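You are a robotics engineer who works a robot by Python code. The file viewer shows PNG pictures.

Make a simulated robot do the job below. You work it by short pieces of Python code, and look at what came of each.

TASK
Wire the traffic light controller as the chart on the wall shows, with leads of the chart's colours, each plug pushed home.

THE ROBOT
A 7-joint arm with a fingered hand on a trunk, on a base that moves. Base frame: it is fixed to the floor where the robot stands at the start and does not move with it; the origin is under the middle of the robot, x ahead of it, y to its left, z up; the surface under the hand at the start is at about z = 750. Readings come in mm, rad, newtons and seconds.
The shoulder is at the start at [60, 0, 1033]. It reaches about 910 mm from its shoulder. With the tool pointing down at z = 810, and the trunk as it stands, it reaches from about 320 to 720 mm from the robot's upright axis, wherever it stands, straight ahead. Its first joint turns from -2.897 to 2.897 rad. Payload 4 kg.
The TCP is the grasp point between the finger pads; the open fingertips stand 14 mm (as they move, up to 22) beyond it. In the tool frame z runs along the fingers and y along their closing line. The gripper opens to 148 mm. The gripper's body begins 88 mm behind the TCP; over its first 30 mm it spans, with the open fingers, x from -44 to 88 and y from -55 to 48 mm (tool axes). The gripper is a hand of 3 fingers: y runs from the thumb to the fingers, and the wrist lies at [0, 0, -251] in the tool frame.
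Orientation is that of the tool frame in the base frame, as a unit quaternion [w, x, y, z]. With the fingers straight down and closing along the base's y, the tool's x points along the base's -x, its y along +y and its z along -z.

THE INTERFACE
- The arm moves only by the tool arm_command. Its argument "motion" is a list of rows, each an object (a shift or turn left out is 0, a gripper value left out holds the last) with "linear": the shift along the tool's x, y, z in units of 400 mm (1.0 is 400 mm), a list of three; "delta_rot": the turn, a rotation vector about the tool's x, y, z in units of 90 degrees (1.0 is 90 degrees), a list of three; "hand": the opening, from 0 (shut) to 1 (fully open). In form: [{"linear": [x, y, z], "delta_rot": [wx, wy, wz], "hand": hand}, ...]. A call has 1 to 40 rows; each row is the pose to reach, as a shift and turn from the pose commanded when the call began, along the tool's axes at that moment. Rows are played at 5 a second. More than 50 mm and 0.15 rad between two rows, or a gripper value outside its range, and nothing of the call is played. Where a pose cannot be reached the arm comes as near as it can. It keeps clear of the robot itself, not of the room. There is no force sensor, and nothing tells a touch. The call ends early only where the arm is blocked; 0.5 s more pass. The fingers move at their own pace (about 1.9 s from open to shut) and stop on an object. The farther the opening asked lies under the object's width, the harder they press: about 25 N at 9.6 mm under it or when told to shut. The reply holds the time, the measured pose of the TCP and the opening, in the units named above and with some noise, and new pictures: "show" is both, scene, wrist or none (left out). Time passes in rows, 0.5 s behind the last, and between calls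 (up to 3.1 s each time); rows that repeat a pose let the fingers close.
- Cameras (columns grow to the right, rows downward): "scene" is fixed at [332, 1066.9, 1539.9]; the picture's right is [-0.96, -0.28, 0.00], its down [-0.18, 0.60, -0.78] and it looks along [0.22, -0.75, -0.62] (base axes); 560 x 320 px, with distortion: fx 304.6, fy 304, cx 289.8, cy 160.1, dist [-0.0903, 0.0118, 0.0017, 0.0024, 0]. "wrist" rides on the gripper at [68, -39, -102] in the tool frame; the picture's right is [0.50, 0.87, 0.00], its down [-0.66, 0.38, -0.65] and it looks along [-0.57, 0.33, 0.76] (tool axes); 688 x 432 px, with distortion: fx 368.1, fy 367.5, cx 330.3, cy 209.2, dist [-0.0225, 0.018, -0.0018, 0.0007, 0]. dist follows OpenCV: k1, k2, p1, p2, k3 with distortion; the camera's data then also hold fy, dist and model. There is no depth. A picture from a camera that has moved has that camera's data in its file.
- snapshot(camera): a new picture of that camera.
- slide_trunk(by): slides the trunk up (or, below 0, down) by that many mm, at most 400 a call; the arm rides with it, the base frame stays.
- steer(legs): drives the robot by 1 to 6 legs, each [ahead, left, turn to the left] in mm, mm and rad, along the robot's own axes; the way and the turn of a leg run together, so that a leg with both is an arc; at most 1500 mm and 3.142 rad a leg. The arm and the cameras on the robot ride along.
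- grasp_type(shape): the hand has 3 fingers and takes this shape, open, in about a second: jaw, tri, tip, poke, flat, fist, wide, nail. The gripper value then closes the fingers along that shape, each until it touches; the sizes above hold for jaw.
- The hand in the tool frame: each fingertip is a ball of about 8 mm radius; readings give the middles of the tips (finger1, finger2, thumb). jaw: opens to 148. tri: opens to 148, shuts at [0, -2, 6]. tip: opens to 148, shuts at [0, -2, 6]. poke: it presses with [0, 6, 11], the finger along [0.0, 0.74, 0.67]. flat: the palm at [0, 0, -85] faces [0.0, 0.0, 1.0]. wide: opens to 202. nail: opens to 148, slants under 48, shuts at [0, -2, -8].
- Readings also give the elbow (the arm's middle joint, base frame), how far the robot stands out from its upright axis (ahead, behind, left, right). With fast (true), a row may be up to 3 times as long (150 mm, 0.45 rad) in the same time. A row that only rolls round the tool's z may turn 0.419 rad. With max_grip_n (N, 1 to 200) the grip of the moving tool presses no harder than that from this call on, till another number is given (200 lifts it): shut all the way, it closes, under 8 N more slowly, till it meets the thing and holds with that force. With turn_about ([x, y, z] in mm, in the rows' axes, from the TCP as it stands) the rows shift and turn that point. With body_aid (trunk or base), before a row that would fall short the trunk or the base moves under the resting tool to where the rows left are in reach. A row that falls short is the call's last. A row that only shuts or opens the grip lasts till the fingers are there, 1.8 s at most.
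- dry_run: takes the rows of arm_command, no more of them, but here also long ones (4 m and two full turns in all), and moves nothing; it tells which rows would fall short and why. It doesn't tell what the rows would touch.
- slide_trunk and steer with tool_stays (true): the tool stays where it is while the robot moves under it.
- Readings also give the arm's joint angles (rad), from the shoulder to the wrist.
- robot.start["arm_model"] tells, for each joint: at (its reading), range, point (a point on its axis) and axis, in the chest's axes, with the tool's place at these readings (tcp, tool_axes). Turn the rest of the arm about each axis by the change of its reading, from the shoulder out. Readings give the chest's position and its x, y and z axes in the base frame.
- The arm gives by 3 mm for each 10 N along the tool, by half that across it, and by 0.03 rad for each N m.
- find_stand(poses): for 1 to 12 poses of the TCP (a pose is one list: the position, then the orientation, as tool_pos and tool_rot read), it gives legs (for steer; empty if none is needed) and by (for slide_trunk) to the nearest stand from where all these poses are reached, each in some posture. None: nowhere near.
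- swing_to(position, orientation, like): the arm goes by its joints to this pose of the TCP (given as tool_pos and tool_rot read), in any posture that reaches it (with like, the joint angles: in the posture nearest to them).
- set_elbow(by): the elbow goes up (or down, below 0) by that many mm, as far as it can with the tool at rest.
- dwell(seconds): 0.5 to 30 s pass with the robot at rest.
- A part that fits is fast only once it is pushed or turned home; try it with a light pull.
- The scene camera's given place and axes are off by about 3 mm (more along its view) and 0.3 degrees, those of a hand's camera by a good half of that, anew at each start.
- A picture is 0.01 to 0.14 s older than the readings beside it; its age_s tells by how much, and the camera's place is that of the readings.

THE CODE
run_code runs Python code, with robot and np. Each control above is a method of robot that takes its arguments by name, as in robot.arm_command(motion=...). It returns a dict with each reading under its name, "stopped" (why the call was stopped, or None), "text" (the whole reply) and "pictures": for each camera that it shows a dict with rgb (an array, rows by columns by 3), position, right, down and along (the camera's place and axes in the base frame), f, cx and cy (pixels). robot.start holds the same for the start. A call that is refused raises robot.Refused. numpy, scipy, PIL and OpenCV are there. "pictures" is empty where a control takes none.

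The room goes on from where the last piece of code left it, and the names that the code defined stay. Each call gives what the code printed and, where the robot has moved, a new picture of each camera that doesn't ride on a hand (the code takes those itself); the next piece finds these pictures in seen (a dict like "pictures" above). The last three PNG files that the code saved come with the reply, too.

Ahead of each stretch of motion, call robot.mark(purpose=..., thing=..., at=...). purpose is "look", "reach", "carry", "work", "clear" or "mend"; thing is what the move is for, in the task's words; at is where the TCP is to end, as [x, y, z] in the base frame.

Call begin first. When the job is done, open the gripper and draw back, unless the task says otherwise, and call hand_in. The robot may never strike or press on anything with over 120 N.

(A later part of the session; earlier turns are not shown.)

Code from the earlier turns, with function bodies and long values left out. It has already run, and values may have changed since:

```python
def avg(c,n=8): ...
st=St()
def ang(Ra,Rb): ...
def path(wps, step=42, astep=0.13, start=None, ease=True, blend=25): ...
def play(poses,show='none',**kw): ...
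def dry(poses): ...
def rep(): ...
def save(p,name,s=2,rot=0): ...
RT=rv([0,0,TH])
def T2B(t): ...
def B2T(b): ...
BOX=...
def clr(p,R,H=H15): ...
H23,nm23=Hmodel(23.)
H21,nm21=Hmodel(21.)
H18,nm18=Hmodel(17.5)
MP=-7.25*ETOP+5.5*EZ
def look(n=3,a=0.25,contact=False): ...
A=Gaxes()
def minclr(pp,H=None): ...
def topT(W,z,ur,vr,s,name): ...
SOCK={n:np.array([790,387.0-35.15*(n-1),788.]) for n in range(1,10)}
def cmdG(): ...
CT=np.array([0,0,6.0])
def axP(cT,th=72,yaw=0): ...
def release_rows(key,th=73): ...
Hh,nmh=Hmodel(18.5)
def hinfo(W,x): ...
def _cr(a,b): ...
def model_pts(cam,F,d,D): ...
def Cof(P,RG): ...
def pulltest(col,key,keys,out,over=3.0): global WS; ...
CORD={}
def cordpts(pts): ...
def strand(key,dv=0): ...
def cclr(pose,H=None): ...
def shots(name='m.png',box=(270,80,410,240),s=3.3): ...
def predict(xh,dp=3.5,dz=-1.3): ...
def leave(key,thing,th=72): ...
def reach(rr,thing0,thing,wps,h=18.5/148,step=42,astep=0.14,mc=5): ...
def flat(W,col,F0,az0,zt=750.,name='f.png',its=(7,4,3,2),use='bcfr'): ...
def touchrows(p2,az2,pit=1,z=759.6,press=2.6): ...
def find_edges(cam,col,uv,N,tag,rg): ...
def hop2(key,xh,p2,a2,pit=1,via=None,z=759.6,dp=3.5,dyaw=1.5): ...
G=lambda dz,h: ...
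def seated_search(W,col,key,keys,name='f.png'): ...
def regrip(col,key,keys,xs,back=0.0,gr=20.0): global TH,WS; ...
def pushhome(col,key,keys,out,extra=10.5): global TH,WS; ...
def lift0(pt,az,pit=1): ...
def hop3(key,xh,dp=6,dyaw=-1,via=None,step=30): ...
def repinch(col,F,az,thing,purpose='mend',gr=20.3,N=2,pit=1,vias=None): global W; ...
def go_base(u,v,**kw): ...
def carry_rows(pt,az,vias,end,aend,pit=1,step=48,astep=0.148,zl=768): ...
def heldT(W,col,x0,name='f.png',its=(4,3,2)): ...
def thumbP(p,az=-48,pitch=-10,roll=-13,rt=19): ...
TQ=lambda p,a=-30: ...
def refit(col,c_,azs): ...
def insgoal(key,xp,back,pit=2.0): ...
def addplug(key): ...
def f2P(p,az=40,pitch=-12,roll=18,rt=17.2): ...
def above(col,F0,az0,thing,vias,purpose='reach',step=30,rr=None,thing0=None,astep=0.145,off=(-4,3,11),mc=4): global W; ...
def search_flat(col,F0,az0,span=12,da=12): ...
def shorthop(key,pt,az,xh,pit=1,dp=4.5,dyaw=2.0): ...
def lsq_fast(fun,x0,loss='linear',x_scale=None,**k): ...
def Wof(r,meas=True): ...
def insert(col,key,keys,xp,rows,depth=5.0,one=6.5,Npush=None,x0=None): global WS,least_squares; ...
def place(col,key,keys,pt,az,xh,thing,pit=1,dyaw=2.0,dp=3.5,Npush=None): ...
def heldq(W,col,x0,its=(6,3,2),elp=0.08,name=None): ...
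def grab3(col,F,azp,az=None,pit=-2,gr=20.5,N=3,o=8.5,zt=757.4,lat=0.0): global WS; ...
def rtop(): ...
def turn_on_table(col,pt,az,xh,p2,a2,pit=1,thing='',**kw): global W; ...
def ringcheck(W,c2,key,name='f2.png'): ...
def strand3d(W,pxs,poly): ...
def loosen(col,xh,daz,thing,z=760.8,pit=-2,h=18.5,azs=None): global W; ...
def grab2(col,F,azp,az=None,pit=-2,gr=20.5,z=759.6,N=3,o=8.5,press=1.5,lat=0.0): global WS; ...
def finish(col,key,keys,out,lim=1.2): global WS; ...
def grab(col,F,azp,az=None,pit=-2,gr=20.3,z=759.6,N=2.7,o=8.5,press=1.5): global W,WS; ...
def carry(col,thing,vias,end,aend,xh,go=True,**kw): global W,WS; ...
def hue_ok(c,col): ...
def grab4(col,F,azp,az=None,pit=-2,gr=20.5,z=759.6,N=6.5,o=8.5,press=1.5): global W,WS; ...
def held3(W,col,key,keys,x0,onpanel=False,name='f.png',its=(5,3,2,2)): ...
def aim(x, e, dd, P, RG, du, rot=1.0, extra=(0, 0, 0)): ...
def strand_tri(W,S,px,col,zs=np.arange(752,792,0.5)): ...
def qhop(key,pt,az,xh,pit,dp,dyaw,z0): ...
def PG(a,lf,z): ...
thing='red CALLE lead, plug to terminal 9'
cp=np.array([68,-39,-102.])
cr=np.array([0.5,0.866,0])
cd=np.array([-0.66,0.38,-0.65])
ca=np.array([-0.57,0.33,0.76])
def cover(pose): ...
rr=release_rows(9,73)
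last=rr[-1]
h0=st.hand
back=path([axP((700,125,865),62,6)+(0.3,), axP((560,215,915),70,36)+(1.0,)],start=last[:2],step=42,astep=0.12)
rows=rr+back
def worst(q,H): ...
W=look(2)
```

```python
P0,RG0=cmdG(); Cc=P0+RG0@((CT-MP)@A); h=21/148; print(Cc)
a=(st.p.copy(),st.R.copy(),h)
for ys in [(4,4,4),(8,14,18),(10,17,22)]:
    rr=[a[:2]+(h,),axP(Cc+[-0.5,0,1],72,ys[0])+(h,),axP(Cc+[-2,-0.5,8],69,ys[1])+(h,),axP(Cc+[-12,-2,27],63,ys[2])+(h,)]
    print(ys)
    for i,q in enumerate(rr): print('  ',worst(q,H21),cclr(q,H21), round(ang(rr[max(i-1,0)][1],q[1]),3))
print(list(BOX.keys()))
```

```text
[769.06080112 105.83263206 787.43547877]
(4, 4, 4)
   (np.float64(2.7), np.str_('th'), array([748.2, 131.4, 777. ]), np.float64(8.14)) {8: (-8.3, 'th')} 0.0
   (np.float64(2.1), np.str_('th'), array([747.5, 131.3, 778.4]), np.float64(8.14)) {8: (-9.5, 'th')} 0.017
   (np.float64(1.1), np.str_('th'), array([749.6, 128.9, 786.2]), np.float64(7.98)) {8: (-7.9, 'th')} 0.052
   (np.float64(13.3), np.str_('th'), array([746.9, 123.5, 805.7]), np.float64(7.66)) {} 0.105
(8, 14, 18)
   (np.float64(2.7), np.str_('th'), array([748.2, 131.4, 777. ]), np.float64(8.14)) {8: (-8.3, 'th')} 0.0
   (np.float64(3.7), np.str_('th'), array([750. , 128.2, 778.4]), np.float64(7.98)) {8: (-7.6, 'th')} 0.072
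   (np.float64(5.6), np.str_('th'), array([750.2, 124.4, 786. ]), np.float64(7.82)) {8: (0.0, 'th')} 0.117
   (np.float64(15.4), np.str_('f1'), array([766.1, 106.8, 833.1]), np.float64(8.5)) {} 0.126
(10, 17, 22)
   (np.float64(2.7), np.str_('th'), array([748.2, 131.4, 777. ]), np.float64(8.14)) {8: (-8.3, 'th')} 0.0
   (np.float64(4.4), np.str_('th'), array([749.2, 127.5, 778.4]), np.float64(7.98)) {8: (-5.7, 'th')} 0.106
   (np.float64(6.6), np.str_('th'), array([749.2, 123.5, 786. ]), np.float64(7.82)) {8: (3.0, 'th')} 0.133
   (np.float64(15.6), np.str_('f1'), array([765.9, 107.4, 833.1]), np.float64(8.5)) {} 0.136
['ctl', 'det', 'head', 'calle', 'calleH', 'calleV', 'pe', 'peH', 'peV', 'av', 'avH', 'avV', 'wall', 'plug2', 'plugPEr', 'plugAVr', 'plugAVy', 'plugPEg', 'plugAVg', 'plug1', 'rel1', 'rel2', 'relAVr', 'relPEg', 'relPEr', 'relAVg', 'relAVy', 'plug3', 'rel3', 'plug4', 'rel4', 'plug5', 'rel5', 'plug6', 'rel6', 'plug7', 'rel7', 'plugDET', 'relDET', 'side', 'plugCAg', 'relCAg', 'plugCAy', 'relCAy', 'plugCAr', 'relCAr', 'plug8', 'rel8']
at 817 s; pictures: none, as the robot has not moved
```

```python
h=22/148; a=(st.p.copy(),st.R.copy(),h)
rr=[a,axP(Cc+[-0.5,0,1],72,8)+(h,),axP(Cc+[-2,-0.5,8],69,14)+(h,),axP(Cc+[-12,-2,27],63,18)+(h,)]
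h0=st.hand; st.hand=h
back=path([axP((705,112,865),62,22)+(0.3,), axP((555,225,910),73,40)+(1.0,)],start=rr[-1][:2],step=42,astep=0.12)
st.hand=h0
rows=rr+back
print(len(rows), minclr(rows,H23), [(i,cclr(q,H23)) for i,q in enumerate(rows) if cclr(q,H23)]); t=dry(rows); print(t[:60]); print(cover(rows[-1]))
if t.startswith('every') and minclr(rows,H23)>1:
    robot.mark(purpose='clear',thing=thing,at=rows[-1][0].round(0).tolist())
    r=play(rows,show='wrist',max_grip_n=200); rep()
    W=look(4); save(W,'w.png',2)
```

```text
12 2.7 [(0, {8: (-9.2, 'th')}), (1, {8: (-7.8, 'th')}), (2, {8: (-0.9, 'th')})]
every row is in reach
fingertips at the last pose, as now be
{1: (315, 41), 2: (322, 73), 3: (329, 105), 4: (336, 137), 5: (343, 169), 6: (351, 201), 7: (358, 233), 8: (365, 264), 9: (372, 295), 'PEg': (295, -48), 'PEr': (284, -96), 'AVy': (255, -228), 'AVg': (265, -183), 'AVr': (246, -271), 'DET': (396, 403), 'CAr': (419, 503), 'CAy': (427, 541), 'CAg': (436, 580)}
t 820.1 pos [564.2, 173.4, 911.3] err [-3.3 -0.1 -0.5] rerr [-0.003 -0.001 -0.004] w 102.1 tips [[50.9, 29.7, 7.1], [-51.5, 29.9, 7.5], [0.0, -59.7, 6.3]] q [0.977, 1.145, 0.6, 2.52, -0.958, -0.934, 0.367] base [96.8, 125.1, -0.091]
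at 821 s; pictures: scene, w.png
```

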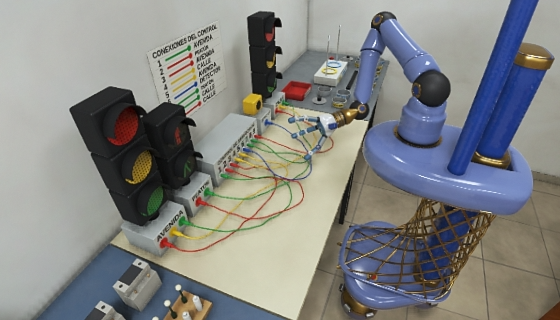

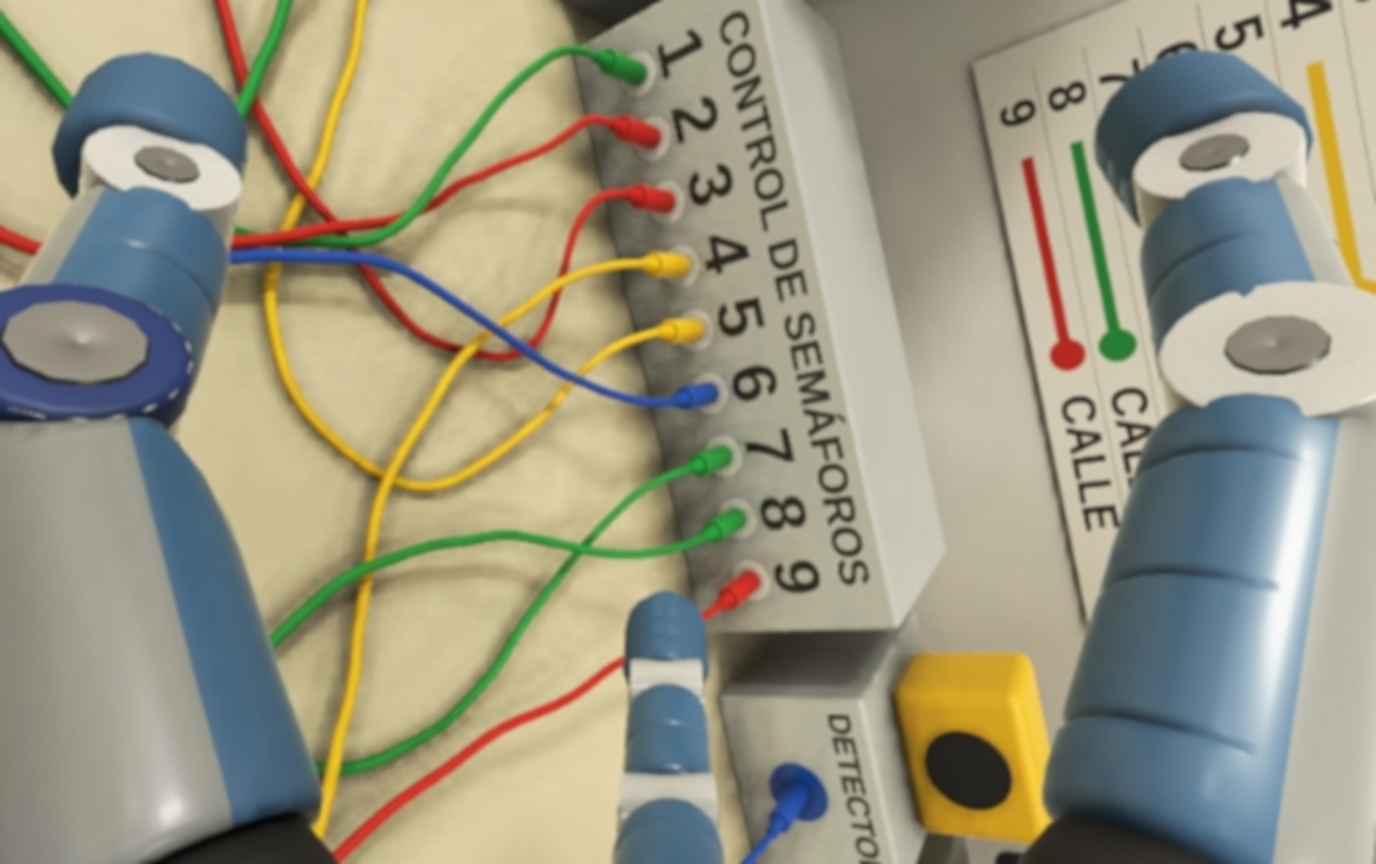

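```python
import cv2
from PIL import Image
S=avg('scene',10); topT(S,755,(380,840),(-290,790),1.3,'t.png')
print(type(S), list(S.keys()) if isinstance(S,dict) else None, type(W), list(W.keys()) if isinstance(W,dict) else None)
def prj(C,X):
    X=np.atleast_2d(X)-np.array(C['position']); Pc=np.c_[X@np.array(C['right']),X@np.array(C['down']),X@np.array(C['along'])]
    K=np.array([[C['f'],0,C['cx']],[0,C.get('fy',C['f']),C['cy']],[0,0,1.]])
    return cv2.projectPoints(Pc,np.zeros(3),np.zeros(3),K,np.array(C.get('dist',[0]*5),float))[0][:,0]
Wn=avg('wrist',8)
im=np.clip(Wn['rgb'],0,255).astype(np.uint8); s=7
x0,x1,y0,y1=275,425,10,430
big=cv2.resize(im[y0:y1,x0:x1],None,fx=s,fy=s,interpolation=cv2.INTER_CUBIC)
big=cv2.rotate(big,cv2.ROTATE_90_COUNTERCLOCKWISE); big=cv2.resize(big,None,fx=0.5,fy=0.5,interpolation=cv2.INTER_AREA)
Image.fromarray(big).save('ctl.png')
sc=np.clip(S['rgb'],0,255).astype(np.uint8)
Image.fromarray(cv2.resize(sc[85:265,140:345],None,fx=6,fy=6,interpolation=cv2.INTER_CUBIC)).save('sc.png')
```

```text
<class 'dict'> ['position', 'right', 'down', 'along', 'f', 'cx', 'cy', 'fy', 'dist', 'model', 'age_s', 'rgb'] <class 'dict'> ['position', 'right', 'down', 'along', 'f', 'cx', 'cy', 'fy', 'dist', 'model', 'age_s', 'rgb', 'tips', 'cmd', 'meas', 'raw', 'tcp', 'res']
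at 821 s; pictures: t.png, ctl.png, sc.png
```

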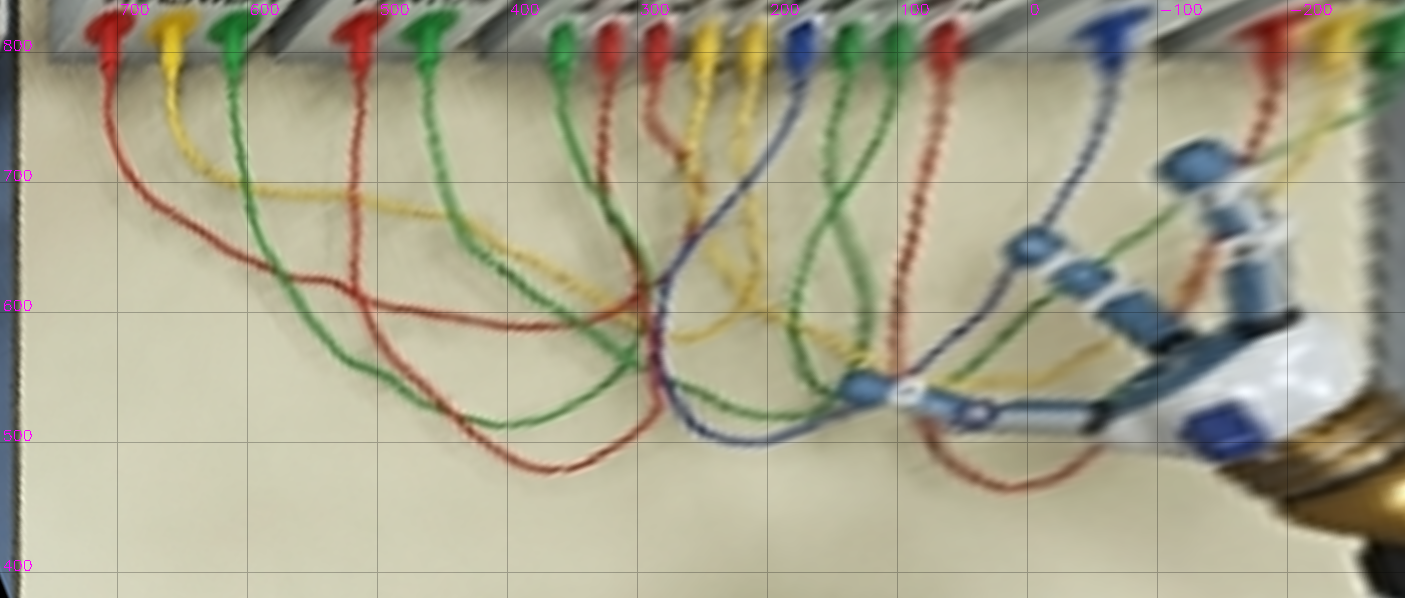

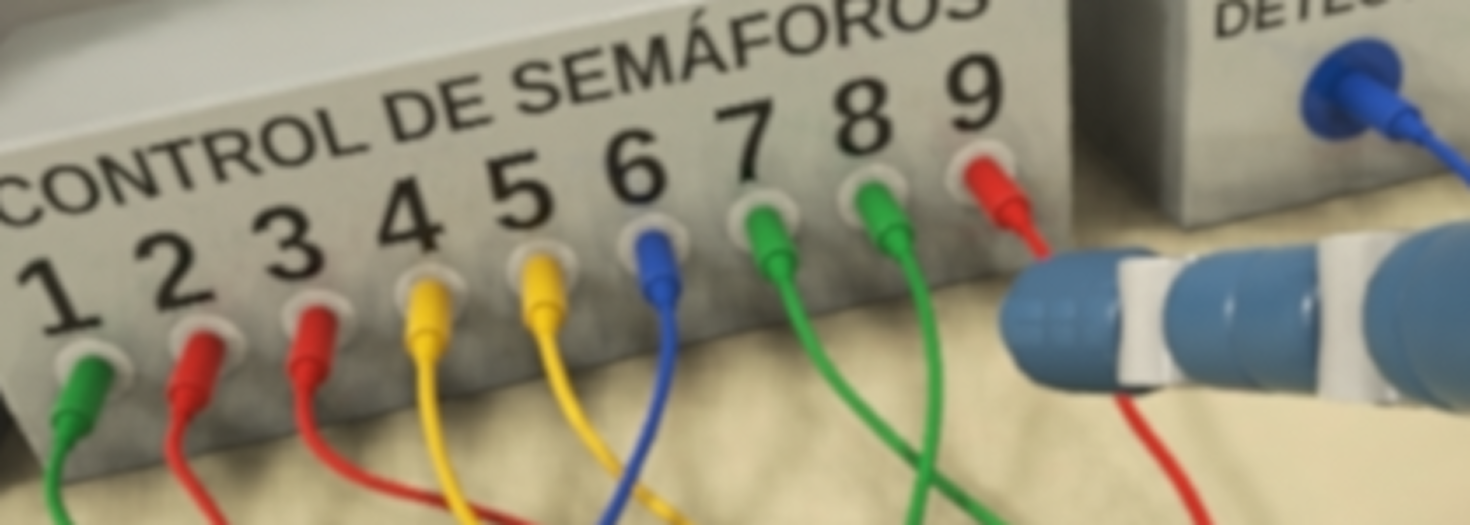

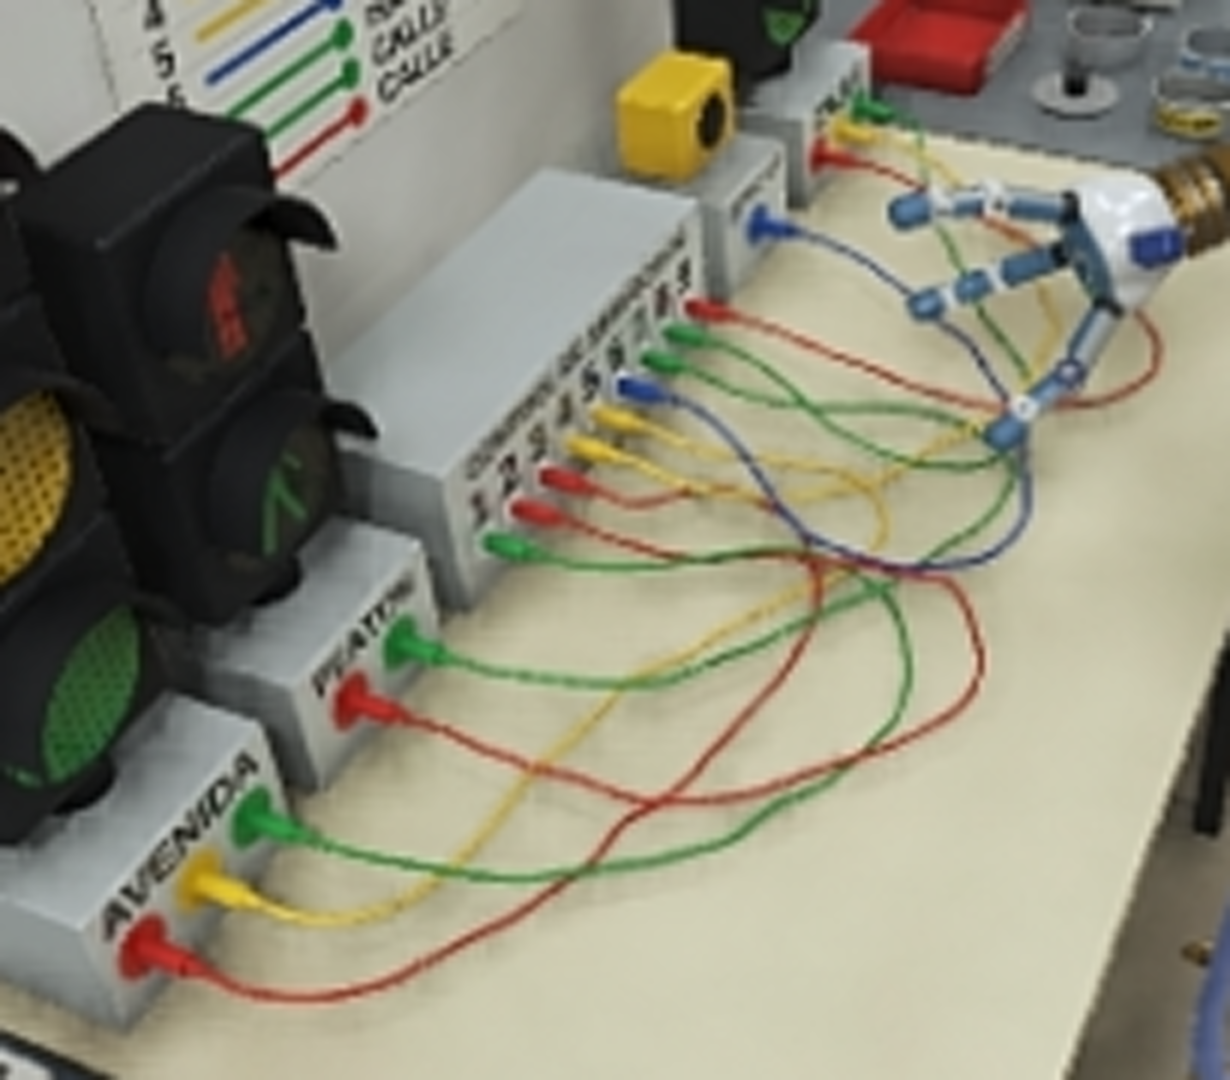

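```python
S0=robot.start['pictures']['scene']['rgb'].astype(np.uint8)
both=np.vstack([cv2.resize(S0,None,fx=2.2,fy=2.2,interpolation=cv2.INTER_CUBIC),cv2.resize(sc,None,fx=2.2,fy=2.2,interpolation=cv2.INTER_CUBIC)])
Image.fromarray(both).save('cmp.png')
Image.fromarray(cv2.resize(sc[15:125,140:235],None,fx=9,fy=9,interpolation=cv2.INTER_CUBIC)).save('chart.png')
print(st.r.get('opening_mm', None), [k for k in st.r.keys()])
```

```text
None ['stopped', 'text', 'time_s', 'tool_pos', 'tool_rot', 'grip_width', 'shape', 'fingertips', 'joint angles', 'elbow', "joints allow a turn about the tool's z of", 'trunk travel left (down, up)', 'robot x, y, heading', 'stands out', 'chest position', 'chest axes', 'pictures']
at 821 s; pictures: cmp.png, chart.png
```

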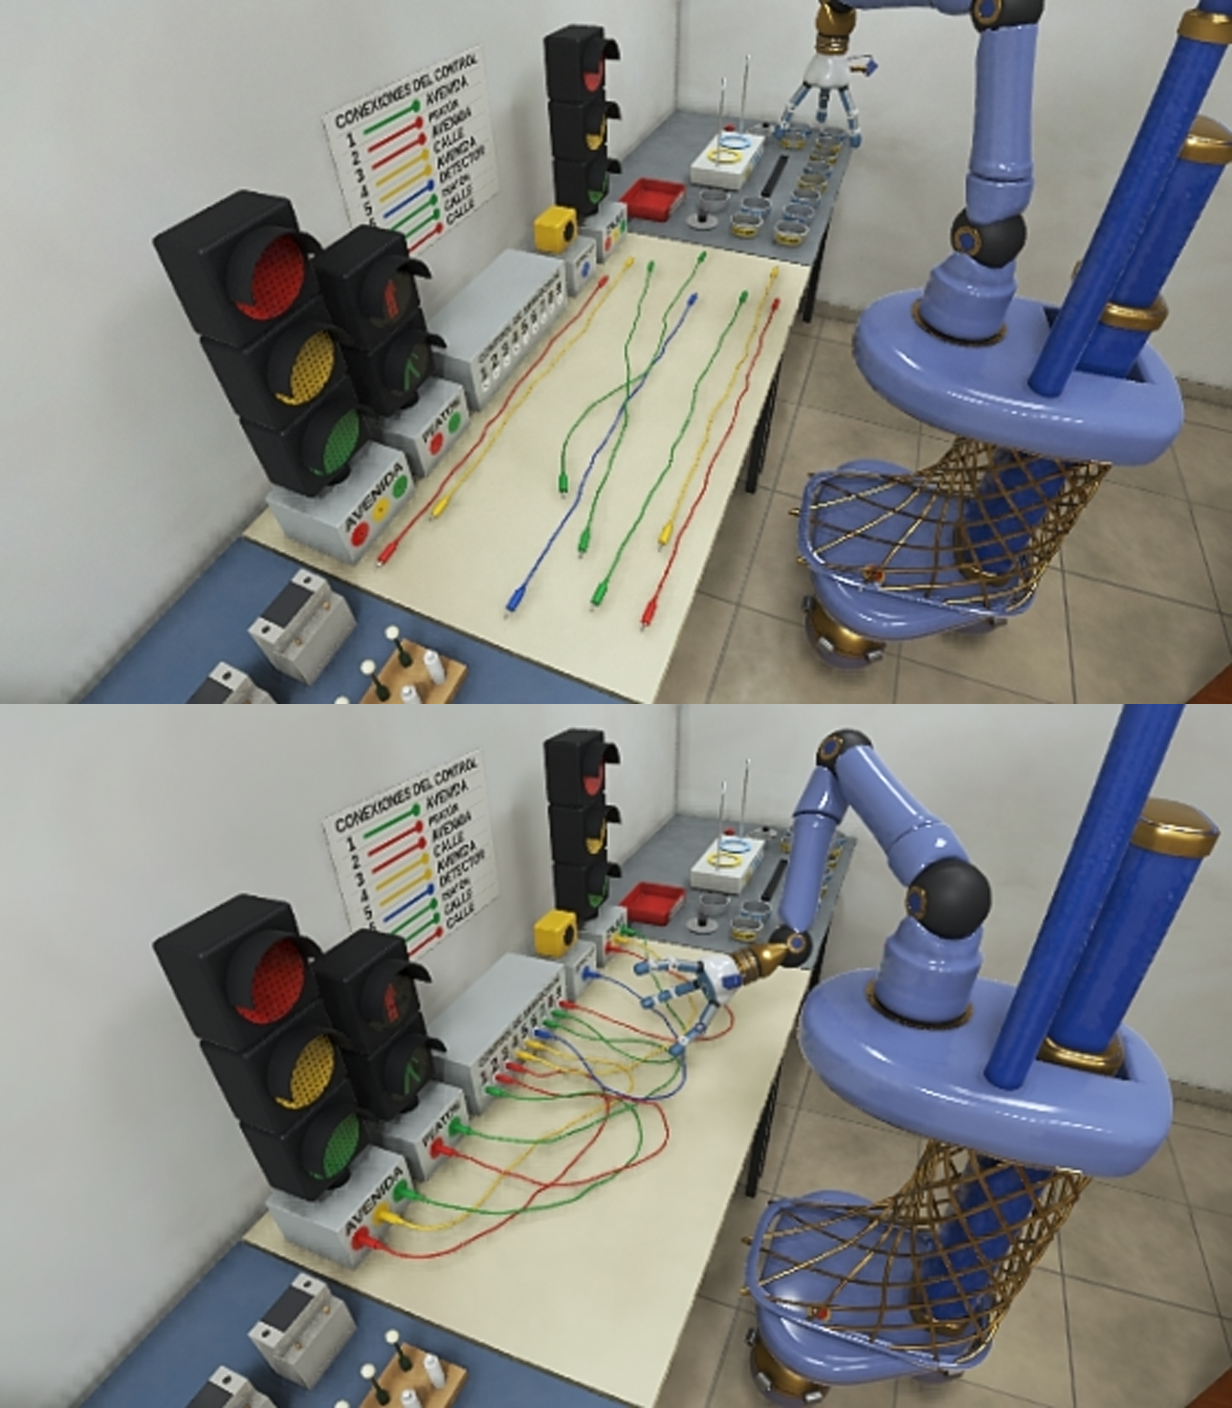

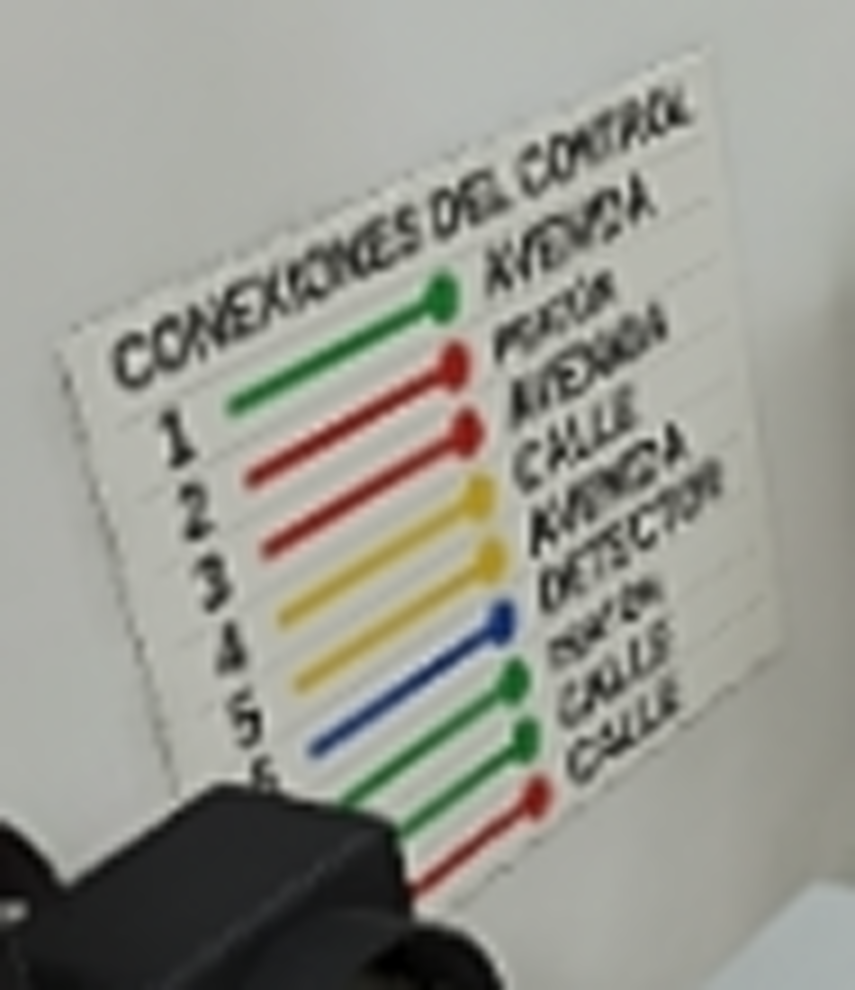

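Request:
hand_in()

```text
Handed in.
```

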